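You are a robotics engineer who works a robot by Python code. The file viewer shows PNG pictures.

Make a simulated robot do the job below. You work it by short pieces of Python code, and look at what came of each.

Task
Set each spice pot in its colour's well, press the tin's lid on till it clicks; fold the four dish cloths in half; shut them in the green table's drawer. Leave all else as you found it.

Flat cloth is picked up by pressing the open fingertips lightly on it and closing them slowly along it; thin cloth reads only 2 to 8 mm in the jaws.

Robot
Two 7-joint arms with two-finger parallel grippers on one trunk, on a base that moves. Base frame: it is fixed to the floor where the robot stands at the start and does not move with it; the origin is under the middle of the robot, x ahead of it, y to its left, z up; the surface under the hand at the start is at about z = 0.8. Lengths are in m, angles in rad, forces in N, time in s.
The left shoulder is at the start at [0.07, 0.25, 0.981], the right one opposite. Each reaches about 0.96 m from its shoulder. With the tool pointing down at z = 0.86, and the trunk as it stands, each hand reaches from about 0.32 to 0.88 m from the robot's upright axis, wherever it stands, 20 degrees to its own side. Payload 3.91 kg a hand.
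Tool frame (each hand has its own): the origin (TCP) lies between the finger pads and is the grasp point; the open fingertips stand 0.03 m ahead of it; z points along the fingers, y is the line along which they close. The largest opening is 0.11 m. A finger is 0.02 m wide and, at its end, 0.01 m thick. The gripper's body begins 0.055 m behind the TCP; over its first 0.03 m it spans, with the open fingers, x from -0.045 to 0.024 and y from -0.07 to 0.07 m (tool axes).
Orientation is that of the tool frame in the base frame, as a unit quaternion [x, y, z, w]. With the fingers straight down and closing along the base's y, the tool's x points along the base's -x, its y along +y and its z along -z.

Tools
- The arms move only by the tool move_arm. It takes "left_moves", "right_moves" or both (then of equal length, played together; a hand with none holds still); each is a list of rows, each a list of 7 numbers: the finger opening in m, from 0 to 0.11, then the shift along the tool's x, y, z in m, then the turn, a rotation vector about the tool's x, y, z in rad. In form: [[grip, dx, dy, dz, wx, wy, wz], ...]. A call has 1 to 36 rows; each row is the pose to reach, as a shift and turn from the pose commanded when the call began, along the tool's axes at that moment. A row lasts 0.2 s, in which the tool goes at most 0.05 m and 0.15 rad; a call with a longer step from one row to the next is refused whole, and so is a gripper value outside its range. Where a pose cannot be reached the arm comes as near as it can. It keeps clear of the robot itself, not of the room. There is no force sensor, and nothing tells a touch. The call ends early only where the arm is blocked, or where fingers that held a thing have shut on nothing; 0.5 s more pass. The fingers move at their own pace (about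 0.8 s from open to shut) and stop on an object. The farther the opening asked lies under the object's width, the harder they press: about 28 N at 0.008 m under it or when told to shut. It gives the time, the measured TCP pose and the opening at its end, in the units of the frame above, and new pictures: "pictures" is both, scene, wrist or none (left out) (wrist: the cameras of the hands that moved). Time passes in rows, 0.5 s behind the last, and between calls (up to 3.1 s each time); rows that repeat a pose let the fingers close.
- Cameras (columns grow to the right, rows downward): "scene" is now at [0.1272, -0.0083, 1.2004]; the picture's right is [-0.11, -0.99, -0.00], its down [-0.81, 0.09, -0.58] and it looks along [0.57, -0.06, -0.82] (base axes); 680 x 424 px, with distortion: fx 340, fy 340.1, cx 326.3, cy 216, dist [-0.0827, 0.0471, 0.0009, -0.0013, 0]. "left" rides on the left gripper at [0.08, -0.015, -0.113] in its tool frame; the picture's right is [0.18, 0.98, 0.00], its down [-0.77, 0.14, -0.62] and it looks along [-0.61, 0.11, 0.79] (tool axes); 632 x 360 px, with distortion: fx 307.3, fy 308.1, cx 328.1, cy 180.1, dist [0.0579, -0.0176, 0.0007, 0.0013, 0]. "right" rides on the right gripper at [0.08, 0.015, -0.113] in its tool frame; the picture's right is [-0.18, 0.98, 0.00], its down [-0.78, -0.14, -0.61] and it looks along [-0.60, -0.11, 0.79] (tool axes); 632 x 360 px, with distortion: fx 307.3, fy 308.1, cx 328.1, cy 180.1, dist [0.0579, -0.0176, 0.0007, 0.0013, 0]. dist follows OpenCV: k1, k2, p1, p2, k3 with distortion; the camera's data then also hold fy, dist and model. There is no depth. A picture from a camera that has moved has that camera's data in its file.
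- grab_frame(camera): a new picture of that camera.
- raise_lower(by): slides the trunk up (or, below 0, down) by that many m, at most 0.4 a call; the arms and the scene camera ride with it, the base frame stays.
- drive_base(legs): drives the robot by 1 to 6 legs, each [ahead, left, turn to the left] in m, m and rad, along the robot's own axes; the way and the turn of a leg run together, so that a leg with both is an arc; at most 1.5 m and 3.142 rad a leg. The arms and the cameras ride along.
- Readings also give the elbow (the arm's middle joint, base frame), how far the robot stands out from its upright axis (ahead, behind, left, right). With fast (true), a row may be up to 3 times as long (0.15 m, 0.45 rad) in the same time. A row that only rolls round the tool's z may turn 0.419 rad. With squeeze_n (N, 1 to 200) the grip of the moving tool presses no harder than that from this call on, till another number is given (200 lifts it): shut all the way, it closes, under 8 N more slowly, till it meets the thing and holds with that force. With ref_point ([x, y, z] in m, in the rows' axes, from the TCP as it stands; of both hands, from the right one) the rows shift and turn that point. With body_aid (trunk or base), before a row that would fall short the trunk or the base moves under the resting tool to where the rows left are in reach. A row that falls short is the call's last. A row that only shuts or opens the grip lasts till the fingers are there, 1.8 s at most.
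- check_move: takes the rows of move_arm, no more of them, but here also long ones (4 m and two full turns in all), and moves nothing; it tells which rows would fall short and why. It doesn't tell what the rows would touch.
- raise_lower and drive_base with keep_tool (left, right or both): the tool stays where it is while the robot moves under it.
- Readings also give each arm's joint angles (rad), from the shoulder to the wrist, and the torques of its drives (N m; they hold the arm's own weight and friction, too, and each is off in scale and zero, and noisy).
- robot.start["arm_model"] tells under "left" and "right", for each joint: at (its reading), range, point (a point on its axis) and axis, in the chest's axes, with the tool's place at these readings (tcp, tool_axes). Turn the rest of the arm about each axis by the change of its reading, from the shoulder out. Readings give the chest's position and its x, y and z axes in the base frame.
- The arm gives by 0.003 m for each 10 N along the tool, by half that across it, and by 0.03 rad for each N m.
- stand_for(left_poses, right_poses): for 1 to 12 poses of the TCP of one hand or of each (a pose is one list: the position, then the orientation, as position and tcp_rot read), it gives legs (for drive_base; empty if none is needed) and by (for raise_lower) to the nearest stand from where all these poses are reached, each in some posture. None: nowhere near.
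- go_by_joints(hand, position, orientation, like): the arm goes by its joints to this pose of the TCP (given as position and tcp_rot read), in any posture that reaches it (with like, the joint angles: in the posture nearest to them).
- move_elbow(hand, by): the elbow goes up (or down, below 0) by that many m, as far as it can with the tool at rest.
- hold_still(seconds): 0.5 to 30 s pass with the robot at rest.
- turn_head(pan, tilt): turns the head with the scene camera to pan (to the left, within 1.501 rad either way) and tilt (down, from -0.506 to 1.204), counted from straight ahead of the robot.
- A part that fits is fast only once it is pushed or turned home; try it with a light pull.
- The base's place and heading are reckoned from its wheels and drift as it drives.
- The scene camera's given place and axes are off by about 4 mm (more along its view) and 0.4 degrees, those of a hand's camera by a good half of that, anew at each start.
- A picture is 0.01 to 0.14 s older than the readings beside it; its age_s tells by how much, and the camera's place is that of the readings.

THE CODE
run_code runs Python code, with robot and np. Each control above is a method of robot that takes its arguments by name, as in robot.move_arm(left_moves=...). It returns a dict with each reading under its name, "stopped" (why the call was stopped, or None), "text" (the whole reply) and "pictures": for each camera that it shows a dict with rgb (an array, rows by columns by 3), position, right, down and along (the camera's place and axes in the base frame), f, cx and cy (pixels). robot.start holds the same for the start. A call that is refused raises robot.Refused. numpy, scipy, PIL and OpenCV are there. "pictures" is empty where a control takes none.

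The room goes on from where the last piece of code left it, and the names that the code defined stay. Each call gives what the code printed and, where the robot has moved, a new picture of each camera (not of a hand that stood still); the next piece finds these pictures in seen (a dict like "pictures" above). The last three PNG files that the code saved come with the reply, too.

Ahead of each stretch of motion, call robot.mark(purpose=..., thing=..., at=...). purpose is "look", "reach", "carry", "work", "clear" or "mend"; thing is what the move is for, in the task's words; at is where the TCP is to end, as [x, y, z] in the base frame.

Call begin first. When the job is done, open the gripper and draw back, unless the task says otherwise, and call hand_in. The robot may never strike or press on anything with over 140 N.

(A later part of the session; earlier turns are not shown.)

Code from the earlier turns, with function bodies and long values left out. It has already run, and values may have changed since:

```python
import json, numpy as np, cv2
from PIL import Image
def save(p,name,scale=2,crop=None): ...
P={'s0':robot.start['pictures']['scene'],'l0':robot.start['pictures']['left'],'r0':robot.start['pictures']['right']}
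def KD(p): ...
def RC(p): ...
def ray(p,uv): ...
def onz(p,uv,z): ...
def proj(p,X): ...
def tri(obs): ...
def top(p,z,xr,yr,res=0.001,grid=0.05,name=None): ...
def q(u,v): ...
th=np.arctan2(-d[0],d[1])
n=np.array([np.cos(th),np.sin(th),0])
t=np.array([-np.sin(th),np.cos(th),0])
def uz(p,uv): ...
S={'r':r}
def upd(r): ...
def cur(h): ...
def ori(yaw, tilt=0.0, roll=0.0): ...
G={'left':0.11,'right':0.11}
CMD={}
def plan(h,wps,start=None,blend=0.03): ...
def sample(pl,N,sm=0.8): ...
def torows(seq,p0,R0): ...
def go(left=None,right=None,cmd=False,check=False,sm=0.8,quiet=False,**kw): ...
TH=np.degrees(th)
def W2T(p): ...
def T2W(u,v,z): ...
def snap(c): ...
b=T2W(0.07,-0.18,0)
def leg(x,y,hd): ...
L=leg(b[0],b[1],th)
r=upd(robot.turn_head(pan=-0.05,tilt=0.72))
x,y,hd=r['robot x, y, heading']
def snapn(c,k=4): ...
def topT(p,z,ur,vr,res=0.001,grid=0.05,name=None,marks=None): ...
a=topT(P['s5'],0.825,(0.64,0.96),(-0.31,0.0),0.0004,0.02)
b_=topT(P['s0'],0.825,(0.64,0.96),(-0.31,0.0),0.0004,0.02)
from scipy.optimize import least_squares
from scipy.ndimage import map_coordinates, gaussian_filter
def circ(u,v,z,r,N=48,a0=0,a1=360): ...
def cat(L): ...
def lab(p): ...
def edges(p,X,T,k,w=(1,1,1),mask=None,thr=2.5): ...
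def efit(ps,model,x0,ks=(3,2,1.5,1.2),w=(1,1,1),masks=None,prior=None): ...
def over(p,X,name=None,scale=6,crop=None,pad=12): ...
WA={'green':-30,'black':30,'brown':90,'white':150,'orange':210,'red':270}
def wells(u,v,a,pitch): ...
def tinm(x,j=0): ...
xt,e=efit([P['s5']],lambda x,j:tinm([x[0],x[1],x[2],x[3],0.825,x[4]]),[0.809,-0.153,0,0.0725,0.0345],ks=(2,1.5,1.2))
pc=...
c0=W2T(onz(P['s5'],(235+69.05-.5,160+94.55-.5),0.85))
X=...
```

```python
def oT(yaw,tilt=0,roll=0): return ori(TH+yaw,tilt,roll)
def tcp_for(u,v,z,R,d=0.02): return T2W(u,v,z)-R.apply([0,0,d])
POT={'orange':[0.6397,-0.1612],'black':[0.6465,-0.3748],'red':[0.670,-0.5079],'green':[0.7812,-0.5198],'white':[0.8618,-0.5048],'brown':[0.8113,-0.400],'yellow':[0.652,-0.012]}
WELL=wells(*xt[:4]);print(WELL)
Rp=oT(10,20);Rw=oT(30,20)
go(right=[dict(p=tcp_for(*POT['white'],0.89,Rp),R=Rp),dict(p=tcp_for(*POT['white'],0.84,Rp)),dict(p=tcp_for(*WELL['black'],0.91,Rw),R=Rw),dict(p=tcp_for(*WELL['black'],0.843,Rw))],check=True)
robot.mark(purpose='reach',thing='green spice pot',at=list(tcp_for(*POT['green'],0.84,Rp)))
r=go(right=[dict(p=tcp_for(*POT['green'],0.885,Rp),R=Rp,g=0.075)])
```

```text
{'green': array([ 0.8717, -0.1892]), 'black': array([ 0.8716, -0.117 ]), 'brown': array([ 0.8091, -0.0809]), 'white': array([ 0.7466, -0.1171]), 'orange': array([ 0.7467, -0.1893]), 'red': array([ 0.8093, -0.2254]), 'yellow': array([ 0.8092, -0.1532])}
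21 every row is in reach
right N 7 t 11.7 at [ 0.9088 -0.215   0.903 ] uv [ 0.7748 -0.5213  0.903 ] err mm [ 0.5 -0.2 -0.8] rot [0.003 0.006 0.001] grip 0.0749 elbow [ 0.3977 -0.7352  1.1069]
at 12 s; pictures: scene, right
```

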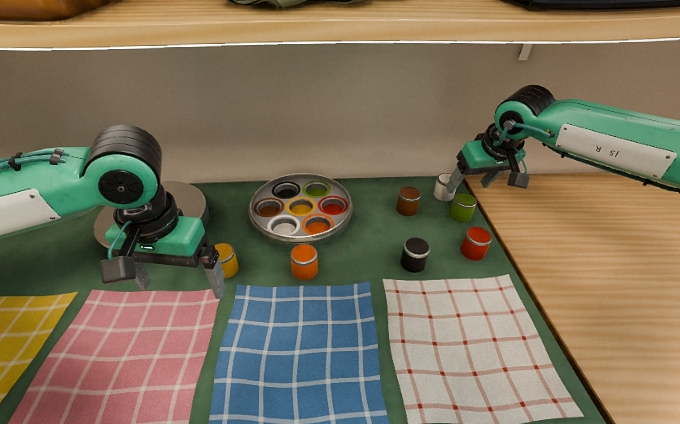

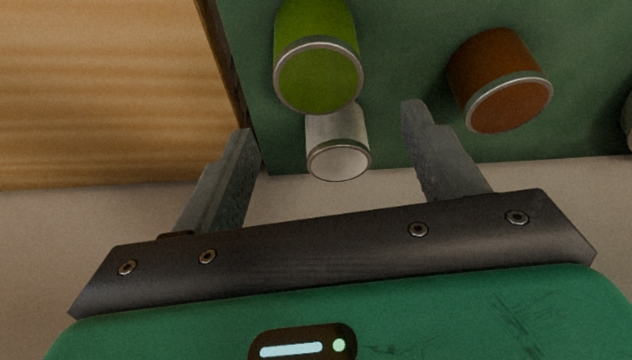

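```python
P['r6']=seen['right'];p=P['r6']
for h in (0.846,0.85,0.854):
    print(h,[W2T(onz(p,uv,h))[:2] for uv in [(318,80),(338,162),(508,106)]])
X=np.vstack([circ(*W2T(onz(p,uv,0.85))[:2],z,0.024)[0] for uv in [(318,80),(338,162),(508,106)] for z in (0.85,0.80)])
over(p,X,'a.png',5,crop=(255,0,570,200))
```

```text
0.846 [array([ 0.7727, -0.5231]), array([ 0.8498, -0.5096]), array([ 0.7995, -0.4048])]
0.85 [array([ 0.7694, -0.5233]), array([ 0.8443, -0.5101]), array([ 0.7954, -0.4084])]
0.854 [array([ 0.7661, -0.5234]), array([ 0.8387, -0.5106]), array([ 0.7913, -0.412 ])]
at 12 s; pictures: a.png
```

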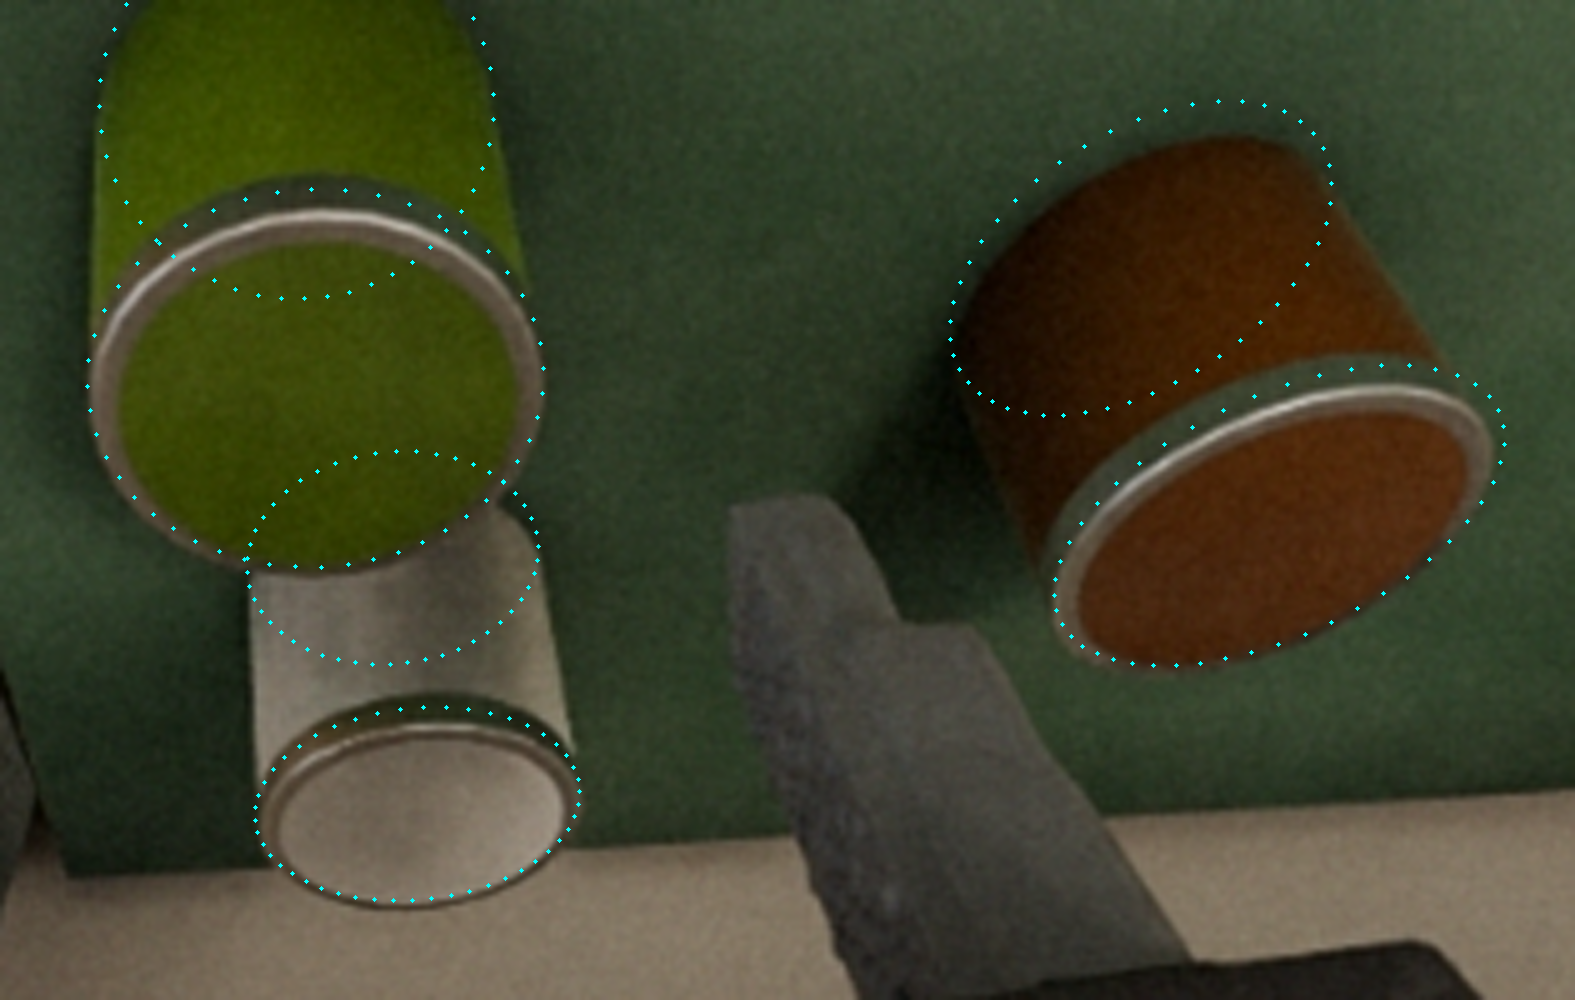

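```python
P['s6']=seen['scene']
def fingers(h,g,pose=None):
    p0,R0=pose or cur(h);L=[]
    for sg in (-1,1):
        for a in np.linspace(-0.01,0.01,5):
            L+=[[a,sg*g/2,0.03],[a,sg*(g/2+0.01),0.03]]
        for z in np.linspace(-0.03,0.03,13): L+=[[0.01,sg*g/2,z],[-0.01,sg*g/2,z]]
    return p0+R0.apply(L)
a=over(P['r6'],fingers('right',0.075),None,4,crop=(160,80,520,240))
pl=snap('left')
b_=over(pl,fingers('left',0.11),None,4,crop=(140,80,500,240))
Image.fromarray(np.vstack([a,b_])).save('a.png')
a=over(P['s6'],fingers('right',0.075),None,8,crop=(430,130,540,230))
b_=over(P['s6'],fingers('left',0.11),None,8,crop=(125,215,235,315))
Image.fromarray(np.hstack([a,b_])).save('b.png')
ims=[topT(P[k],0.8,(0.3,0.7),(-0.62,0.35),0.0013,0.05) for k in ('s5','s0','r5','l5')]
Image.fromarray(np.vstack([np.hstack(ims[:2]),np.hstack(ims[2:])])).save('c.png')
```

```text
at 12 s; pictures: a.png, b.png, c.png
```

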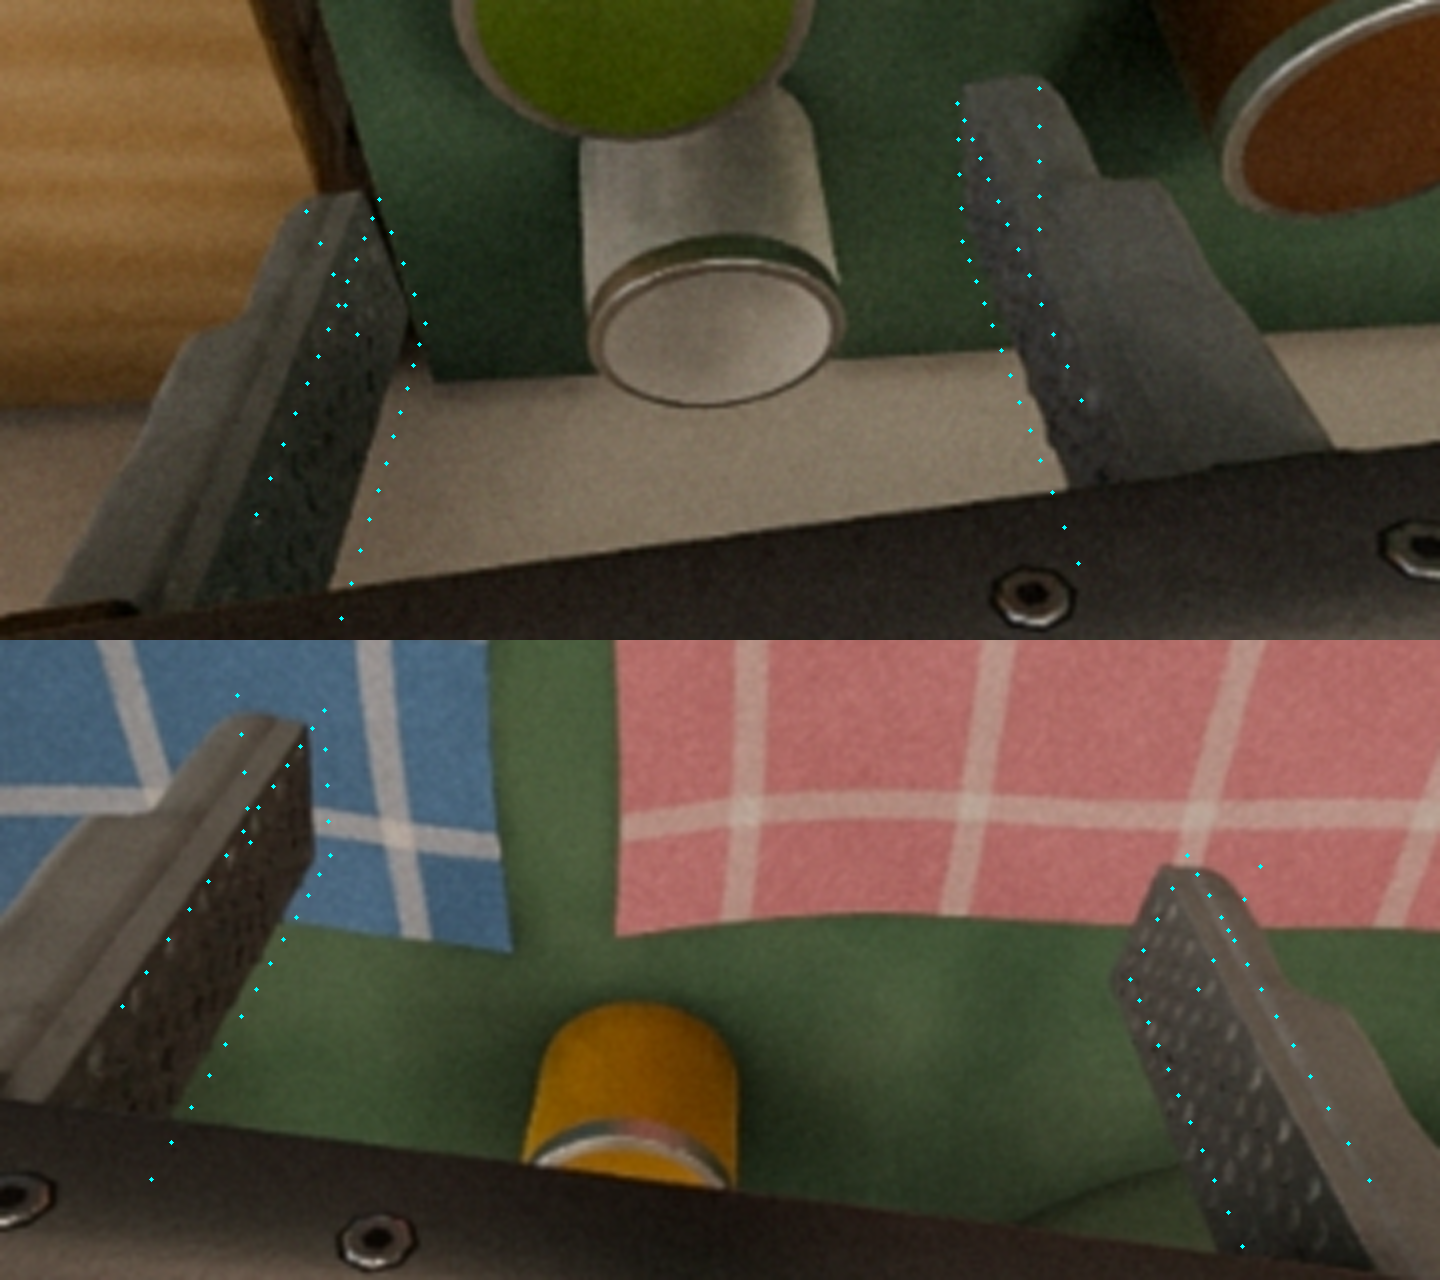

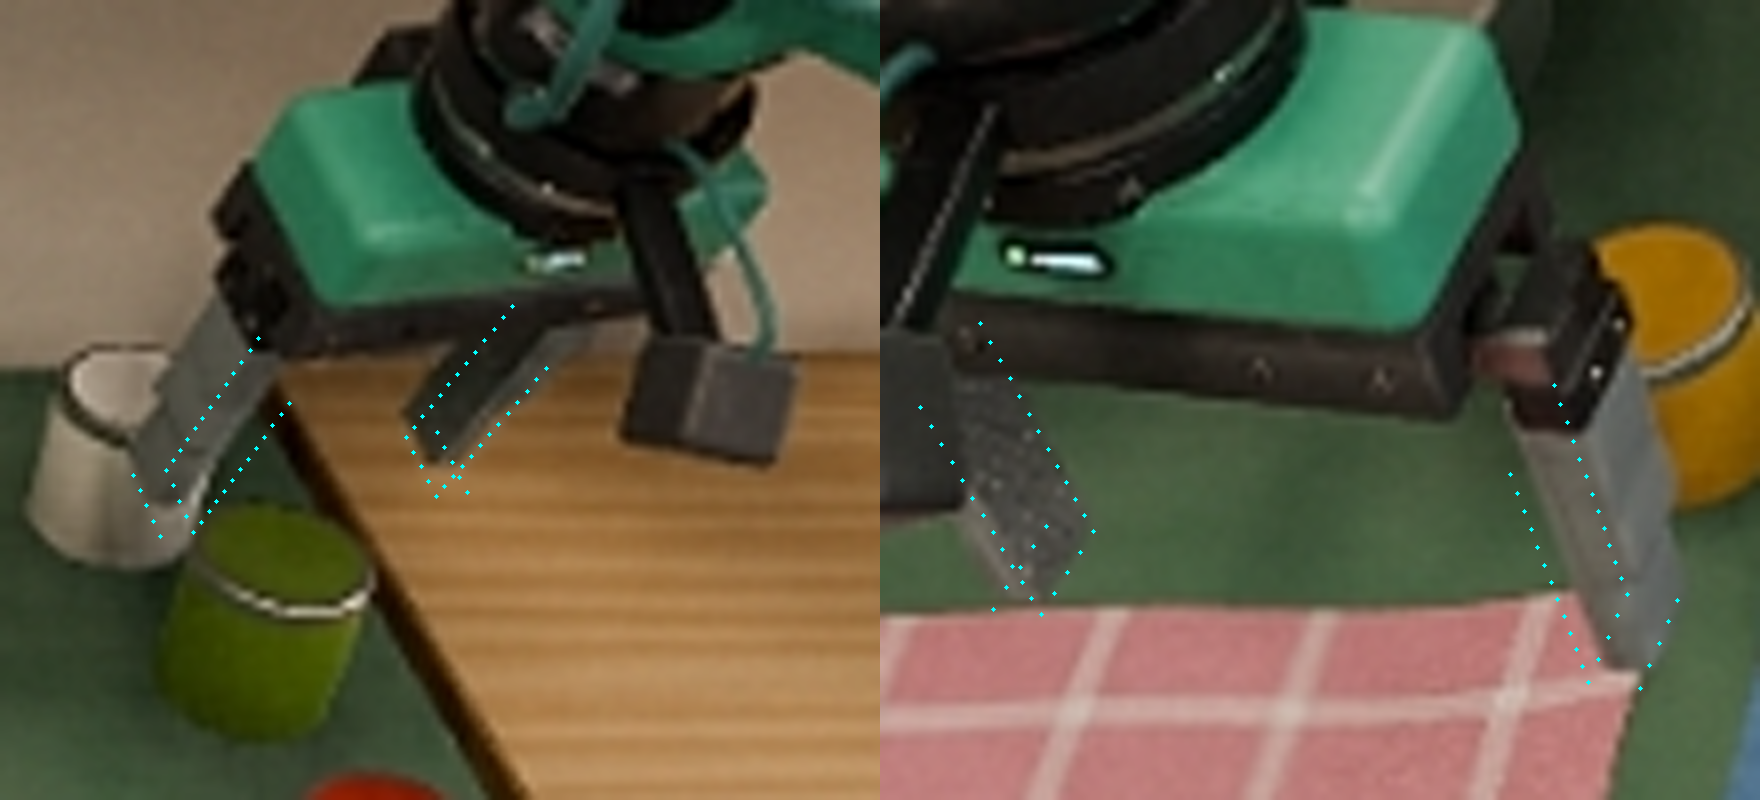

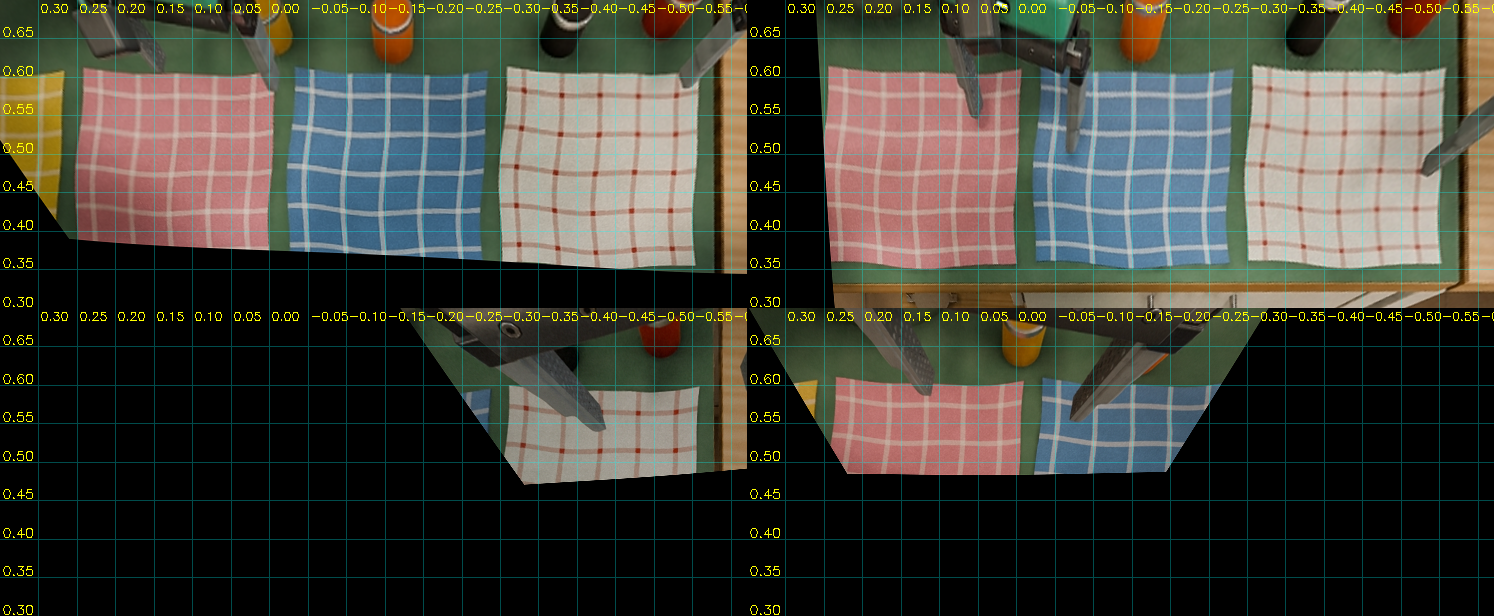

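```python
def fix(p,h):
    q_=dict(p);d={'right':(0.0009,0.0015),'left':(0.0027,0.0019)}[h]
    q_['position']=np.array(p['position'])+d[0]*np.array(p['right'])+d[1]*np.array(p['down']);return q_
for k in ['orange','black','red','green','brown']:
    c=W2T(onz(P['s5'],proj(P['s5'],T2W(*POT[k],0.85)),0.848))
    print(k,efit([P['s5']],lambda x,j:circ(x[0],x[1],0.848,x[2]),[c[0],c[1],0.0215],ks=(1.5,1.2,1)))
p=fix(P['r6'],'right')
res={}
for k,uv in (('green',(318,81)),('white',(339,163)),('brown',(509,107))):
    c=W2T(onz(p,uv,0.843))
    x,e=efit([p],lambda x,j:circ(x[0],x[1],0.843,x[2]),[c[0],c[1],0.0225],ks=(2,1.5,1.2));res[k]=x;print(k,x,e)
X=np.vstack([circ(x[0],x[1],z,r_)[0] for x in res.values() for z,r_ in ((0.843,x[2]),(0.795,0.024))])
over(p,X,'a.png',5,crop=(255,0,570,200))
```

```text
orange (array([ 0.6442, -0.1605,  0.022 ]), (0.04, 48))
black (array([ 0.651 , -0.3764,  0.0221]), (0.13, 48))
red (array([ 0.6743, -0.5101,  0.0221]), (0.05, 48))
green (array([ 0.7874, -0.5226,  0.0221]), (0.13, 48))
brown (array([ 0.8165, -0.4016,  0.0223]), (0.19, 48))
green [ 0.7784 -0.5222  0.0236] (0.27, 40)
white [ 0.8597 -0.5079  0.0232] (0.18, 38)
brown [ 0.8067 -0.3988  0.0234] (0.23, 42)
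at 12 s; pictures: a.png
```

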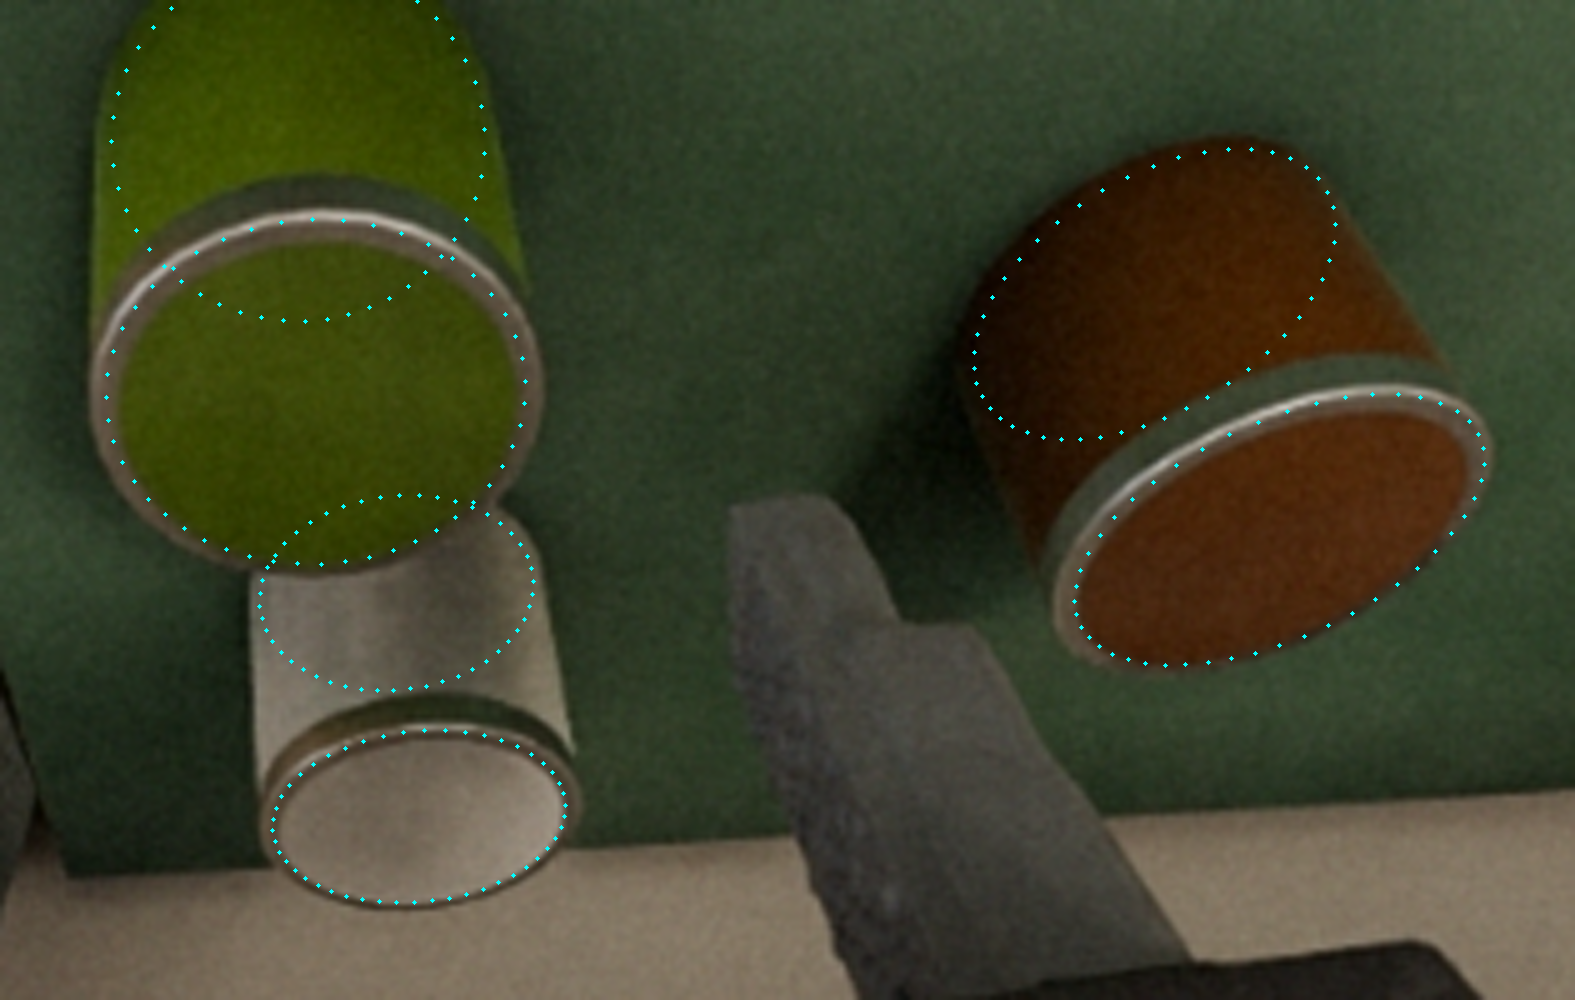

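```python
ZG=0.833
def grip(h,g,n_=1,cmd=False,**kw):
    rows=[[g,0,0,0,0,0,0]]*n_
    r=upd(robot.move_arm(**{h+'_moves':rows},**kw));G[h]=g;print(h,'grip',r[h+'_grip_width'],'t',r['t']);return r
c=(0.779,-0.522)
go(right=[dict(p=tcp_for(*c,ZG+0.025,Rp),R=Rp,v=0.03),dict(p=tcp_for(*c,ZG,Rp),v=0.02)])
r=grip('right',0.0,squeeze_n=15)
P['r7']=snap('right')
w=WELL['green']+[-0.008,0.002]
if 0.04<r['right_grip_width']<0.056:
    robot.mark(purpose='carry',thing='green spice pot',at=list(tcp_for(*w,ZG+0.005,Rw)))
    go(right=[dict(p=tcp_for(*c,0.90,Rp),v=0.03),dict(p=tcp_for(w[0]-0.01,w[1]-0.03,0.90,Rw),R=Rw),dict(p=tcp_for(*w,0.878,Rw),v=0.025)])
save(P['r7'],'a.png',2)
```

```text
right N 3 t 12.6 at [ 0.9066 -0.218   0.8509] uv [ 0.7717 -0.5234  0.8509] err mm [-0.5 -0.4 -0.9] rot [-0.004 -0.007  0.001] grip 0.0749 elbow [ 0.398  -0.7364  1.087 ]
right grip 0.049 t 14.2
right N 12 t 17.6 at [0.8699 0.1241 0.8976] uv [ 0.8579 -0.1903  0.8976] err mm [-0.1  0.3  0.8] rot [ 0.005 -0.003  0.003] grip 0.049 elbow [ 0.538  -0.4899  1.0989]
at 18 s; pictures: scene, right, a.png
```

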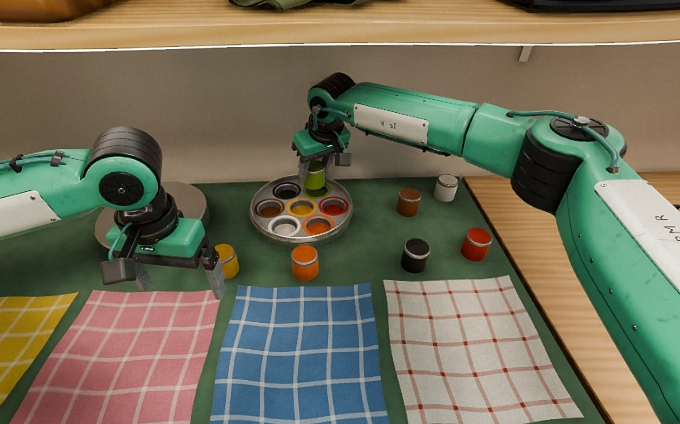

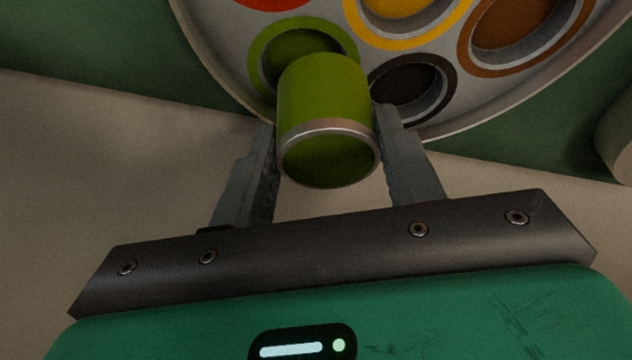

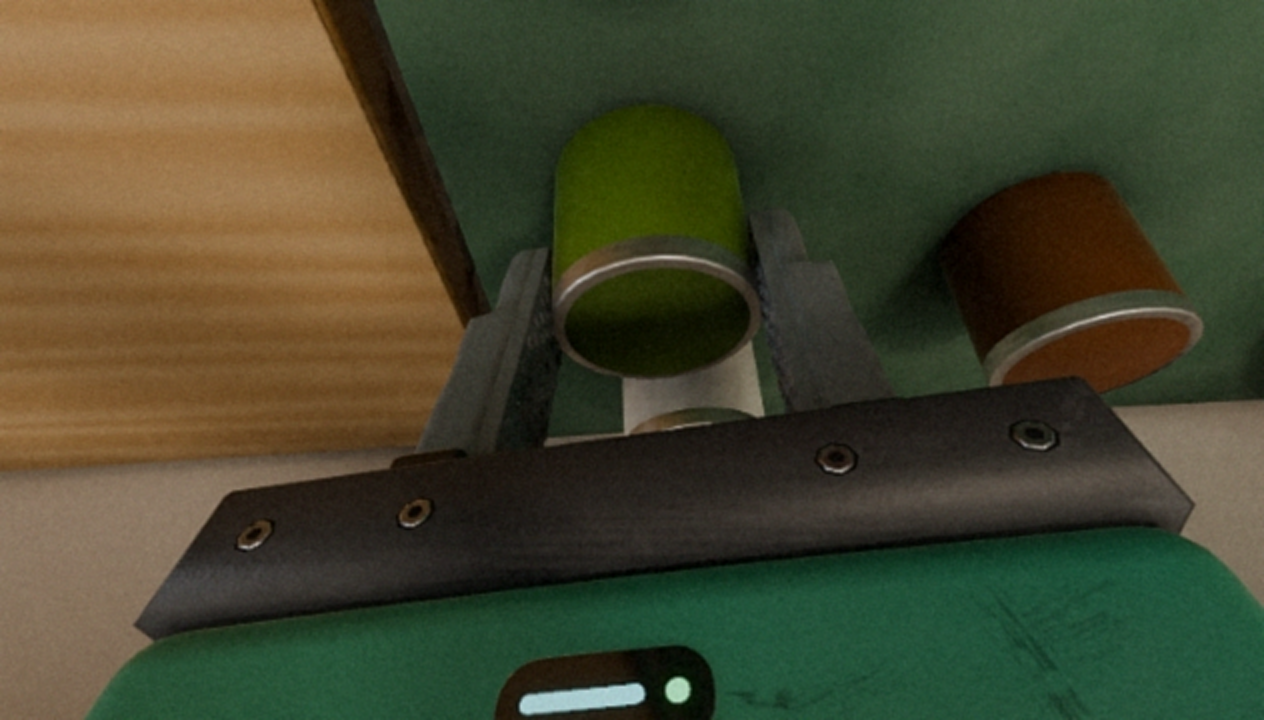

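```python
P['r8']=seen['right'];p=fix(P['r8'],'right')
def hmask(h,potbox=True):
    m=np.ones((360,632),np.uint8)
    if h=='right':
        cv2.fillPoly(m,[np.array([[0,250],[205,228],[245,120],[275,115],[272,70],[320,48],[372,65],[378,98],[402,100],[452,195],[545,182],[632,250],[632,360],[0,360]])],0)
    else:
        cv2.fillPoly(m,[np.array([[0,250],[110,188],[205,195],[255,98],[280,98],[285,65],[335,48],[385,70],[382,115],[412,120],[450,228],[632,250],[632,360],[0,360]])],0)
    return m
def fit_tin(p,h,x0,ks=(8,5,3,2,1.5),mask=None):
    return efit([p],lambda x,j:tinm([x[0],x[1],x[3],0.0722,x[2],0.0348]),x0,ks=ks,masks=[hmask(h) if mask is None else mask])
# start value from hand-picked ring centres
for z in (0.816,0.82,0.824):
    print(z,[W2T(onz(p,uv,z))[:2] for uv in [(304,58),(412,89),(530,32)]])
x,e=fit_tin(p,'right',[0.8012,-0.1512,0.82,0.0],ks=(6,4,3,2,1.5));print(x,e);xtr=x
gp=W2T(cur('right')[0]+cur('right')[1].apply([0,0,0.02]));print('gp',gp)
xp,e=efit([p],lambda x,j:circ(x[0],x[1],x[2],0.0222),[gp[0],gp[1],gp[2]+0.01],ks=(5,3,2,1.5),w=(0.1,1,1));print(xp,e)
X=np.vstack([tinm([x[0],x[1],x[3],0.0722,x[2],0.0348])[0],circ(*xp,0.0222)[0],circ(xp[0],xp[1],xp[2]-0.048,0.025)[0]])
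over(p,X,'a.png',4,crop=(200,0,600,210))
```

```text
0.816 [array([ 0.865 , -0.1966]), array([ 0.8661, -0.1191]), array([ 0.8104, -0.0768])]
0.82 [array([ 0.8622, -0.1975]), array([ 0.8633, -0.122 ]), array([ 0.8089, -0.0807])]
0.824 [array([ 0.8594, -0.1984]), array([ 0.8605, -0.1248]), array([ 0.8075, -0.0845])]
[ 0.8025 -0.1524  0.8152  0.0127] (0.56, 53)
gp [ 0.8639 -0.1868  0.8788]
[ 0.8584 -0.187   0.8939] (0.44, 16)
at 18 s; pictures: a.png
```

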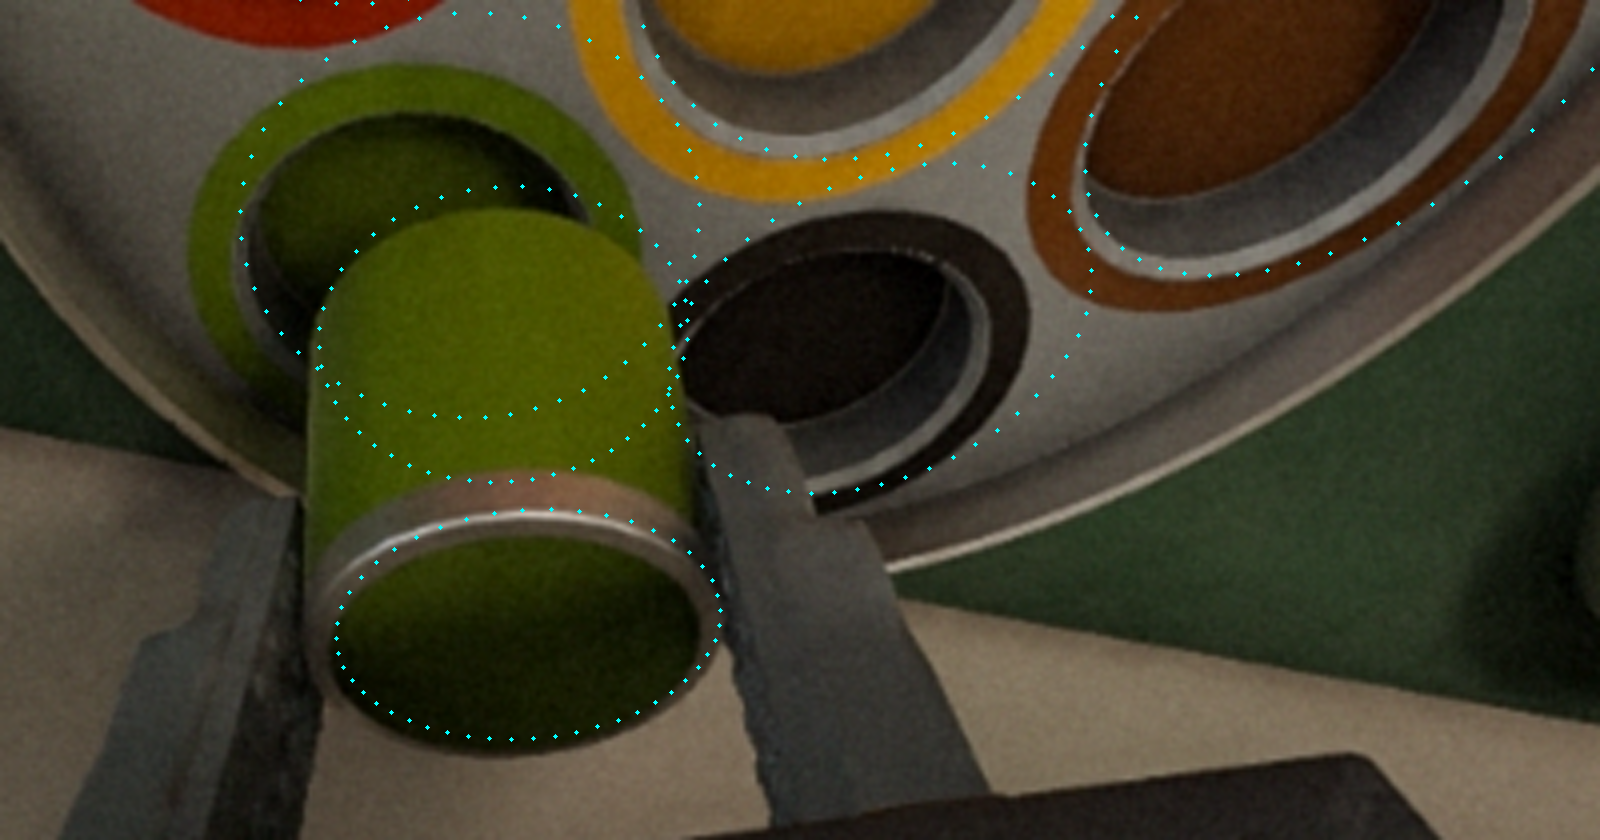

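```python
import itertools
def score(p,X,T,mask=None,w=(1,1,1),d=1.2,cap=12):
    uv=proj(p,X);tv=proj(p,X+1e-4*T)-uv;tv/=np.linalg.norm(tv,axis=1,keepdims=True)+1e-12
    nv=np.c_[tv[:,1],-tv[:,0]];Lb=lab(p);H,W=Lb.shape[:2]
    ok=(uv[:,0]>3)&(uv[:,0]<W-4)&(uv[:,1]>3)&(uv[:,1]<H-4)
    uv=uv[ok];nv=nv[ok]
    if mask is not None:
        m=mask[uv[:,1].astype(int),uv[:,0].astype(int)]>0;uv=uv[m];nv=nv[m]
    if len(uv)<5: return 0
    a=np.rint(uv+d*nv).astype(int);b=np.rint(uv-d*nv).astype(int)
    return np.minimum(np.linalg.norm((Lb[a[:,1],a[:,0]]-Lb[b[:,1],b[:,0]])*w,axis=1),cap).sum()/(len(uv)+10)
def search(p,model,x0,rng,mask=None,w=(1,1,1),d=1.2):
    best=(-1,None)
    for dx in itertools.product(*[np.arange(-a,a+1e-9,s_) if a else [0] for a,s_ in rng]):
        x=np.array(x0)+dx;sc=score(p,*model(x,0),mask,w,d)
        if sc>best[0]: best=(sc,x)
    return best[1]
RIN=0.0285
def tin2(x,j=0): return cat([circ(*c,x[2],r_) for c in wells(x[0],x[1],x[3],0.0722).values() for r_ in (0.0348,RIN)])
def fit_tin(p,h,x0,mask=None,rng=0.012):
    mask=hmask(h) if mask is None else mask
    x=search(p,tin2,x0,[(rng,0.002),(rng,0.002),(0.006,0.003),(0,1)],mask,d=1.8)
    return efit([p],tin2,x,ks=(3,2,1.5),masks=[mask],prior=[0.02,0.02,0.01,0.01])
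def disc(x,j=0): return circ(x[0],x[1],x[2],0.0222,72)
def fit_pot(p,x0,rng=(0.008,0.008,0.006),w=(0.4,1,1),mask=None):
    x=search(p,disc,x0,[(a,0.001) for a in rng],mask,w)
    return efit([p],disc,x,ks=(1.5,1.2),w=w,masks=[mask],prior=[0.01]*3)
x,e=fit_tin(p,'right',[0.8012,-0.160,0.82,0.0]);print(x,e);xtr=x
def ptsfit(p,pts,r_,x0):
    f=lambda x:np.linalg.norm(W2T(onz(p,pts,x[2]))[:,:2]-x[:2],axis=1)-r_
    s_=least_squares(f,x0);return s_.x,s_.fun
pts=np.array([(530,535),(340,645),(700,625),(510,744),(400,568),(650,562),(390,715),(640,708)])/4+[200-0.375,-0.375]
xp,e=ptsfit(p,pts,0.0222,gp);print(xp,e)
print(fit_pot(p,gp+[0,0,0.01]))
X=np.vstack([tin2(x)[0],circ(*xp,0.0222)[0],circ(xp[0],xp[1],xp[2]-0.048,0.025)[0]])
over(p,X,'a.png',4,crop=(200,0,600,210));print(wells(x[0],x[1],x[3],0.0722))
```

```text
[ 0.8097 -0.1586  0.8178  0.0107] (0.43, 204)
[ 0.868  -0.184   0.8885] [-0.0001  0.0003  0.0003  0.0002  0.     -0.0002 -0.0003 -0.0002]
(array([ 0.8632, -0.1868,  0.8933]), (0.22, 72))
{'green': array([ 0.8726, -0.194 ]), 'black': array([ 0.8718, -0.1218]), 'brown': array([ 0.8089, -0.0864]), 'white': array([ 0.7468, -0.1232]), 'orange': array([ 0.7475, -0.1954]), 'red': array([ 0.8104, -0.2308]), 'yellow': array([ 0.8097, -0.1586])}
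at 18 s; pictures: a.png
```

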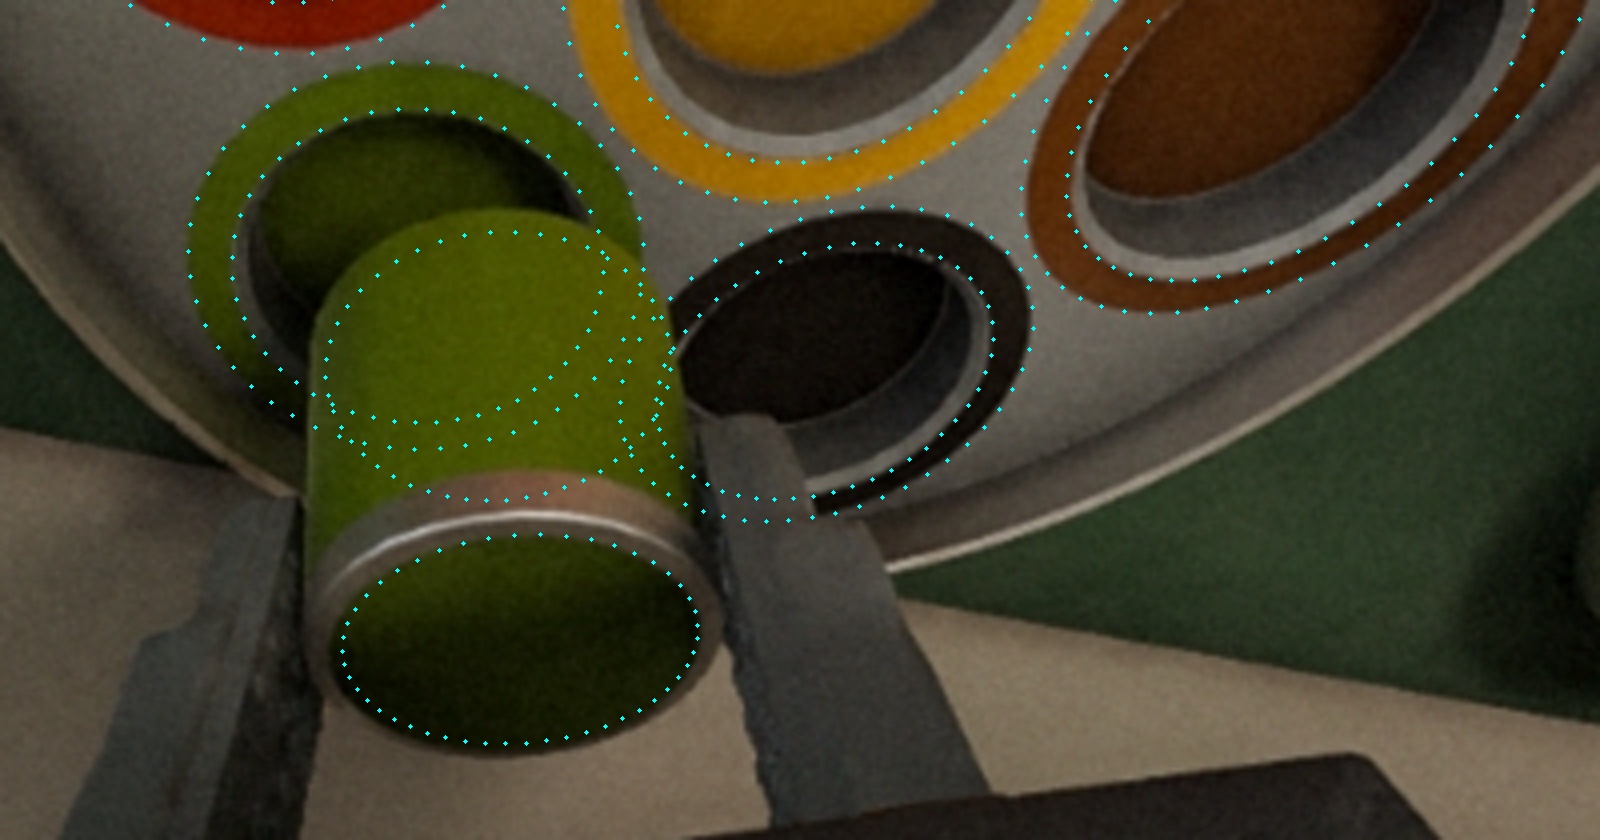

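```python
p6=fix(P['r6'],'right');p7=fix(P['r7'],'right')
a=over(p6,np.array([T2W(0,0,0)]),None,6,crop=(260,0,380,125))
b_=over(p7,np.array([T2W(0,0,0)]),None,6,crop=(270,70,390,195))
Image.fromarray(np.hstack([a,b_])).save('a.png')
g6=np.array([(320,243),(118,400),(517,385),(315,563),(170,295),(465,283),(175,515),(465,505)])/5+[255-0.4,-0.4]
g7=pts
b6=np.array([(1375,411),(1079,600),(1467,465),(1180,665),(1230,445),(1135,512),(1400,570),(1300,635)])/5+[255-0.4,-0.4]
def f(x):
    return np.r_[np.linalg.norm(W2T(onz(p6,g6,x[2]))[:,:2]-x[:2],axis=1)-x[3],np.linalg.norm(W2T(onz(p7,g7,x[2]))[:,:2]-x[:2],axis=1)-x[3]]
s_=least_squares(f,[0.779,-0.522,0.843,0.022]);print(s_.x,s_.fun)
# bottom edge of the brown pot in both views
m6=np.zeros((360,632),np.uint8);m6[15:72,440:535]=1
m7=np.zeros((360,632),np.uint8);m7[75:135,465:565]=1
def bot(x,j): 
    a0=np.degrees(np.arctan2(*(W2T([p6,p7][j]['position'])[:2]-x[:2])[::-1]));return circ(x[0],x[1],x[2],x[3],40,a0-70,a0+70)
for z in (0.79,0.795,0.80):
    x,e=efit([p6,p7],bot,[0.8067-(z-0.795),-0.3988-(z-0.795)*0.8,z,0.0255],ks=(6,4,3,2),w=(0.5,1,1));print(x,e)
a=over(p6,bot(x,0)[0],None,6,crop=(435,10,565,140));b_=over(p7,bot(x,1)[0],None,6,crop=(465,70,610,200))
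Image.fromarray(np.hstack([a,b_])).save('b.png')
```

```text
[ 0.7751 -0.5217  0.8482  0.0212] [ 0.      0.0011  0.0002  0.0005  0.0008  0.0006  0.0007 -0.     -0.0007
 -0.0006  0.0003 -0.0003 -0.0009 -0.0003 -0.001  -0.0004]
[ 0.803  -0.4038  0.7996  0.0251] (0.24, 70)
[ 0.8031 -0.4038  0.7996  0.0251] (0.21, 70)
[ 0.803  -0.4038  0.7996  0.0251] (0.24, 70)
at 18 s; pictures: a.png, b.png
```

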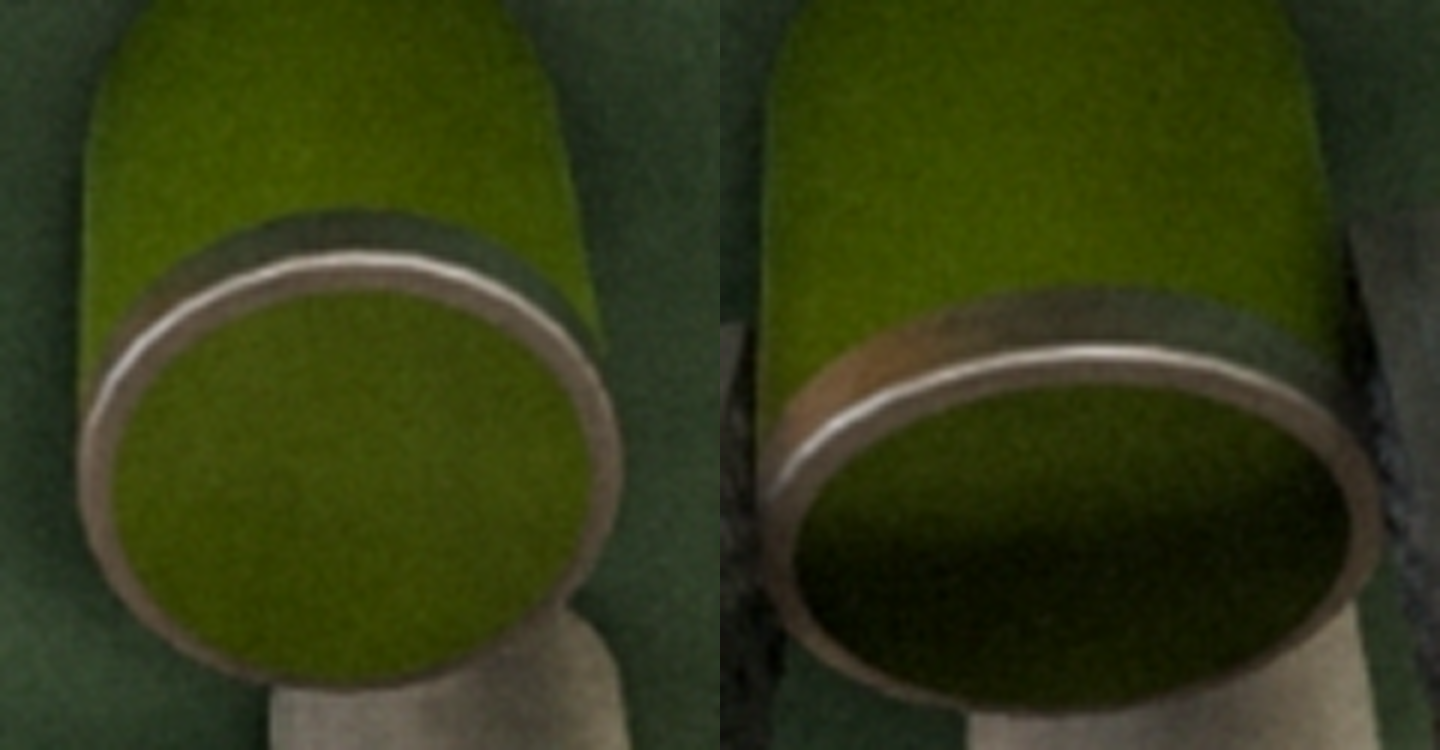

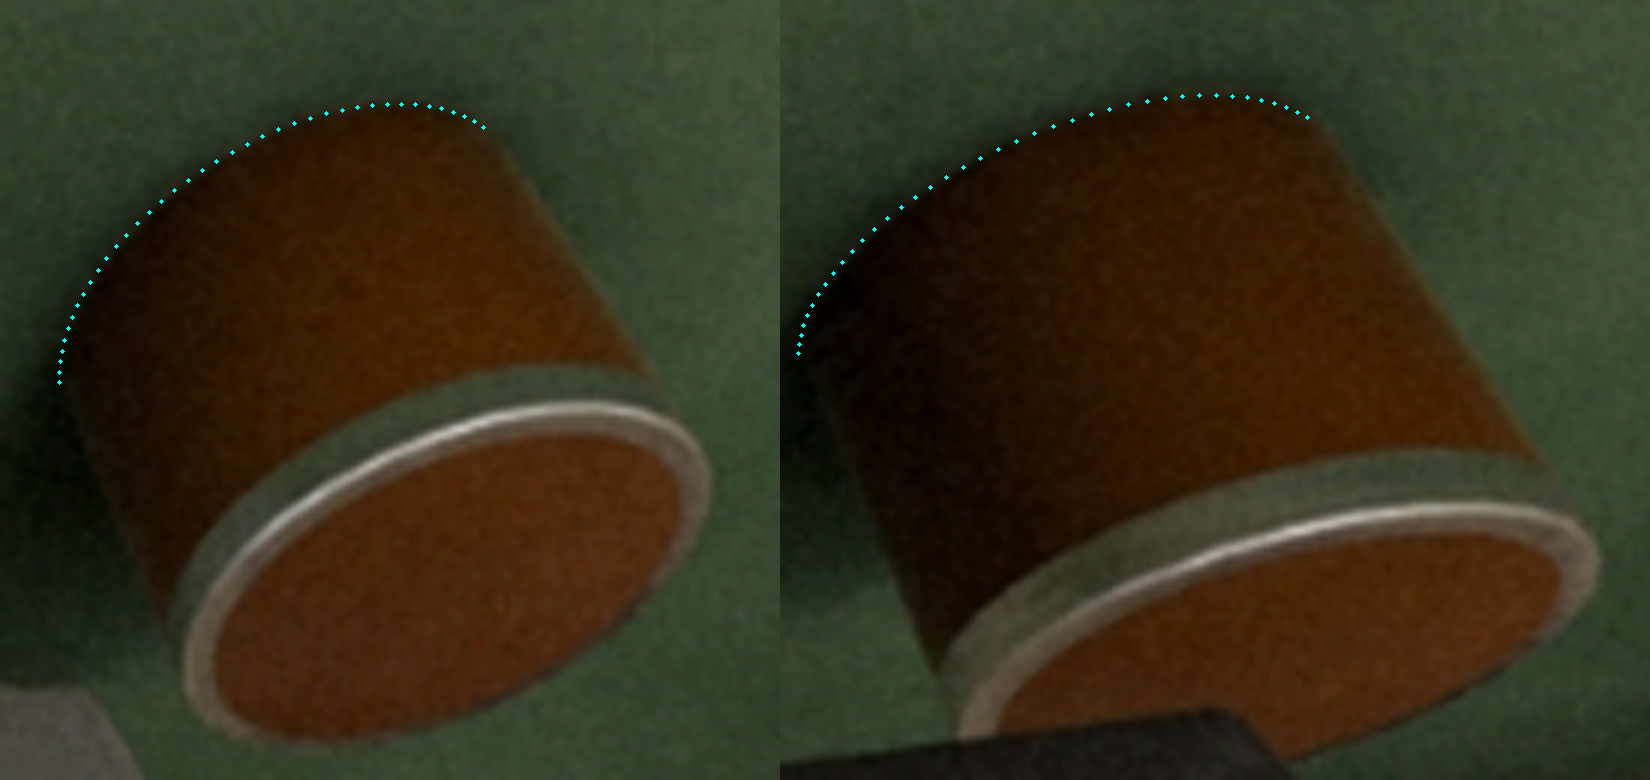

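```python
def shift(h,du,dv,dz,v=0.02,cmd=False,**kw):
    p0=(CMD[h] if cmd else cur(h))[0]
    return go(**{h:[dict(p=p0+T2W(du,dv,dz),v=v,n=2)]},cmd=cmd,**kw)
shift('right',0.0052,-0.0095,-0.018)
P['r9']=snap('right');p8=fix(P['r8'],'right');p9=fix(P['r9'],'right')
def tin3(x,j=0): return cat([circ(*c,x[2],r_*x[4]/0.0722) for c in wells(x[0],x[1],x[3],x[4]).values() for r_ in (0.0348,RIN)])
x9,e=fit_tin(p9,'right',xtr,rng=0.004);print(x9,e)
x,e=efit([p8,p9],tin3,list(x9)+[0.0722],ks=(3,2,1.5),masks=[hmask('right')]*2);print(x,e)
xp,e=ptsfit(p9,pts,0.0214,gp);print(xp,wells(x[0],x[1],x[3],x[4])['green'])
X=np.vstack([tin3(x)[0],circ(xp[0],xp[1],xp[2]-0.0485,0.025)[0]])
a=over(p9,X,None,4,crop=(200,0,600,210));b_=over(p9,X[:1],None,4,crop=(200,0,600,210));Image.fromarray(np.vstack([a,b_[:600]])).save('a.png')
```

```text
right N 2 t 18.6 at [0.8783 0.1164 0.8795] uv [ 0.863  -0.2004  0.8795] err mm [ 0.2 -0.6 -0.1] rot [-0.001  0.002 -0.002] grip 0.049 elbow [ 0.5378 -0.4929  1.0891]
[ 0.8094 -0.1577  0.8171  0.0046] (0.48, 224)
[ 0.8095 -0.158   0.8173  0.0055  0.0722] (0.45, 409)
[ 0.8687 -0.196   0.8736] [ 0.8722 -0.1938]
at 19 s; pictures: scene, right, a.png
```

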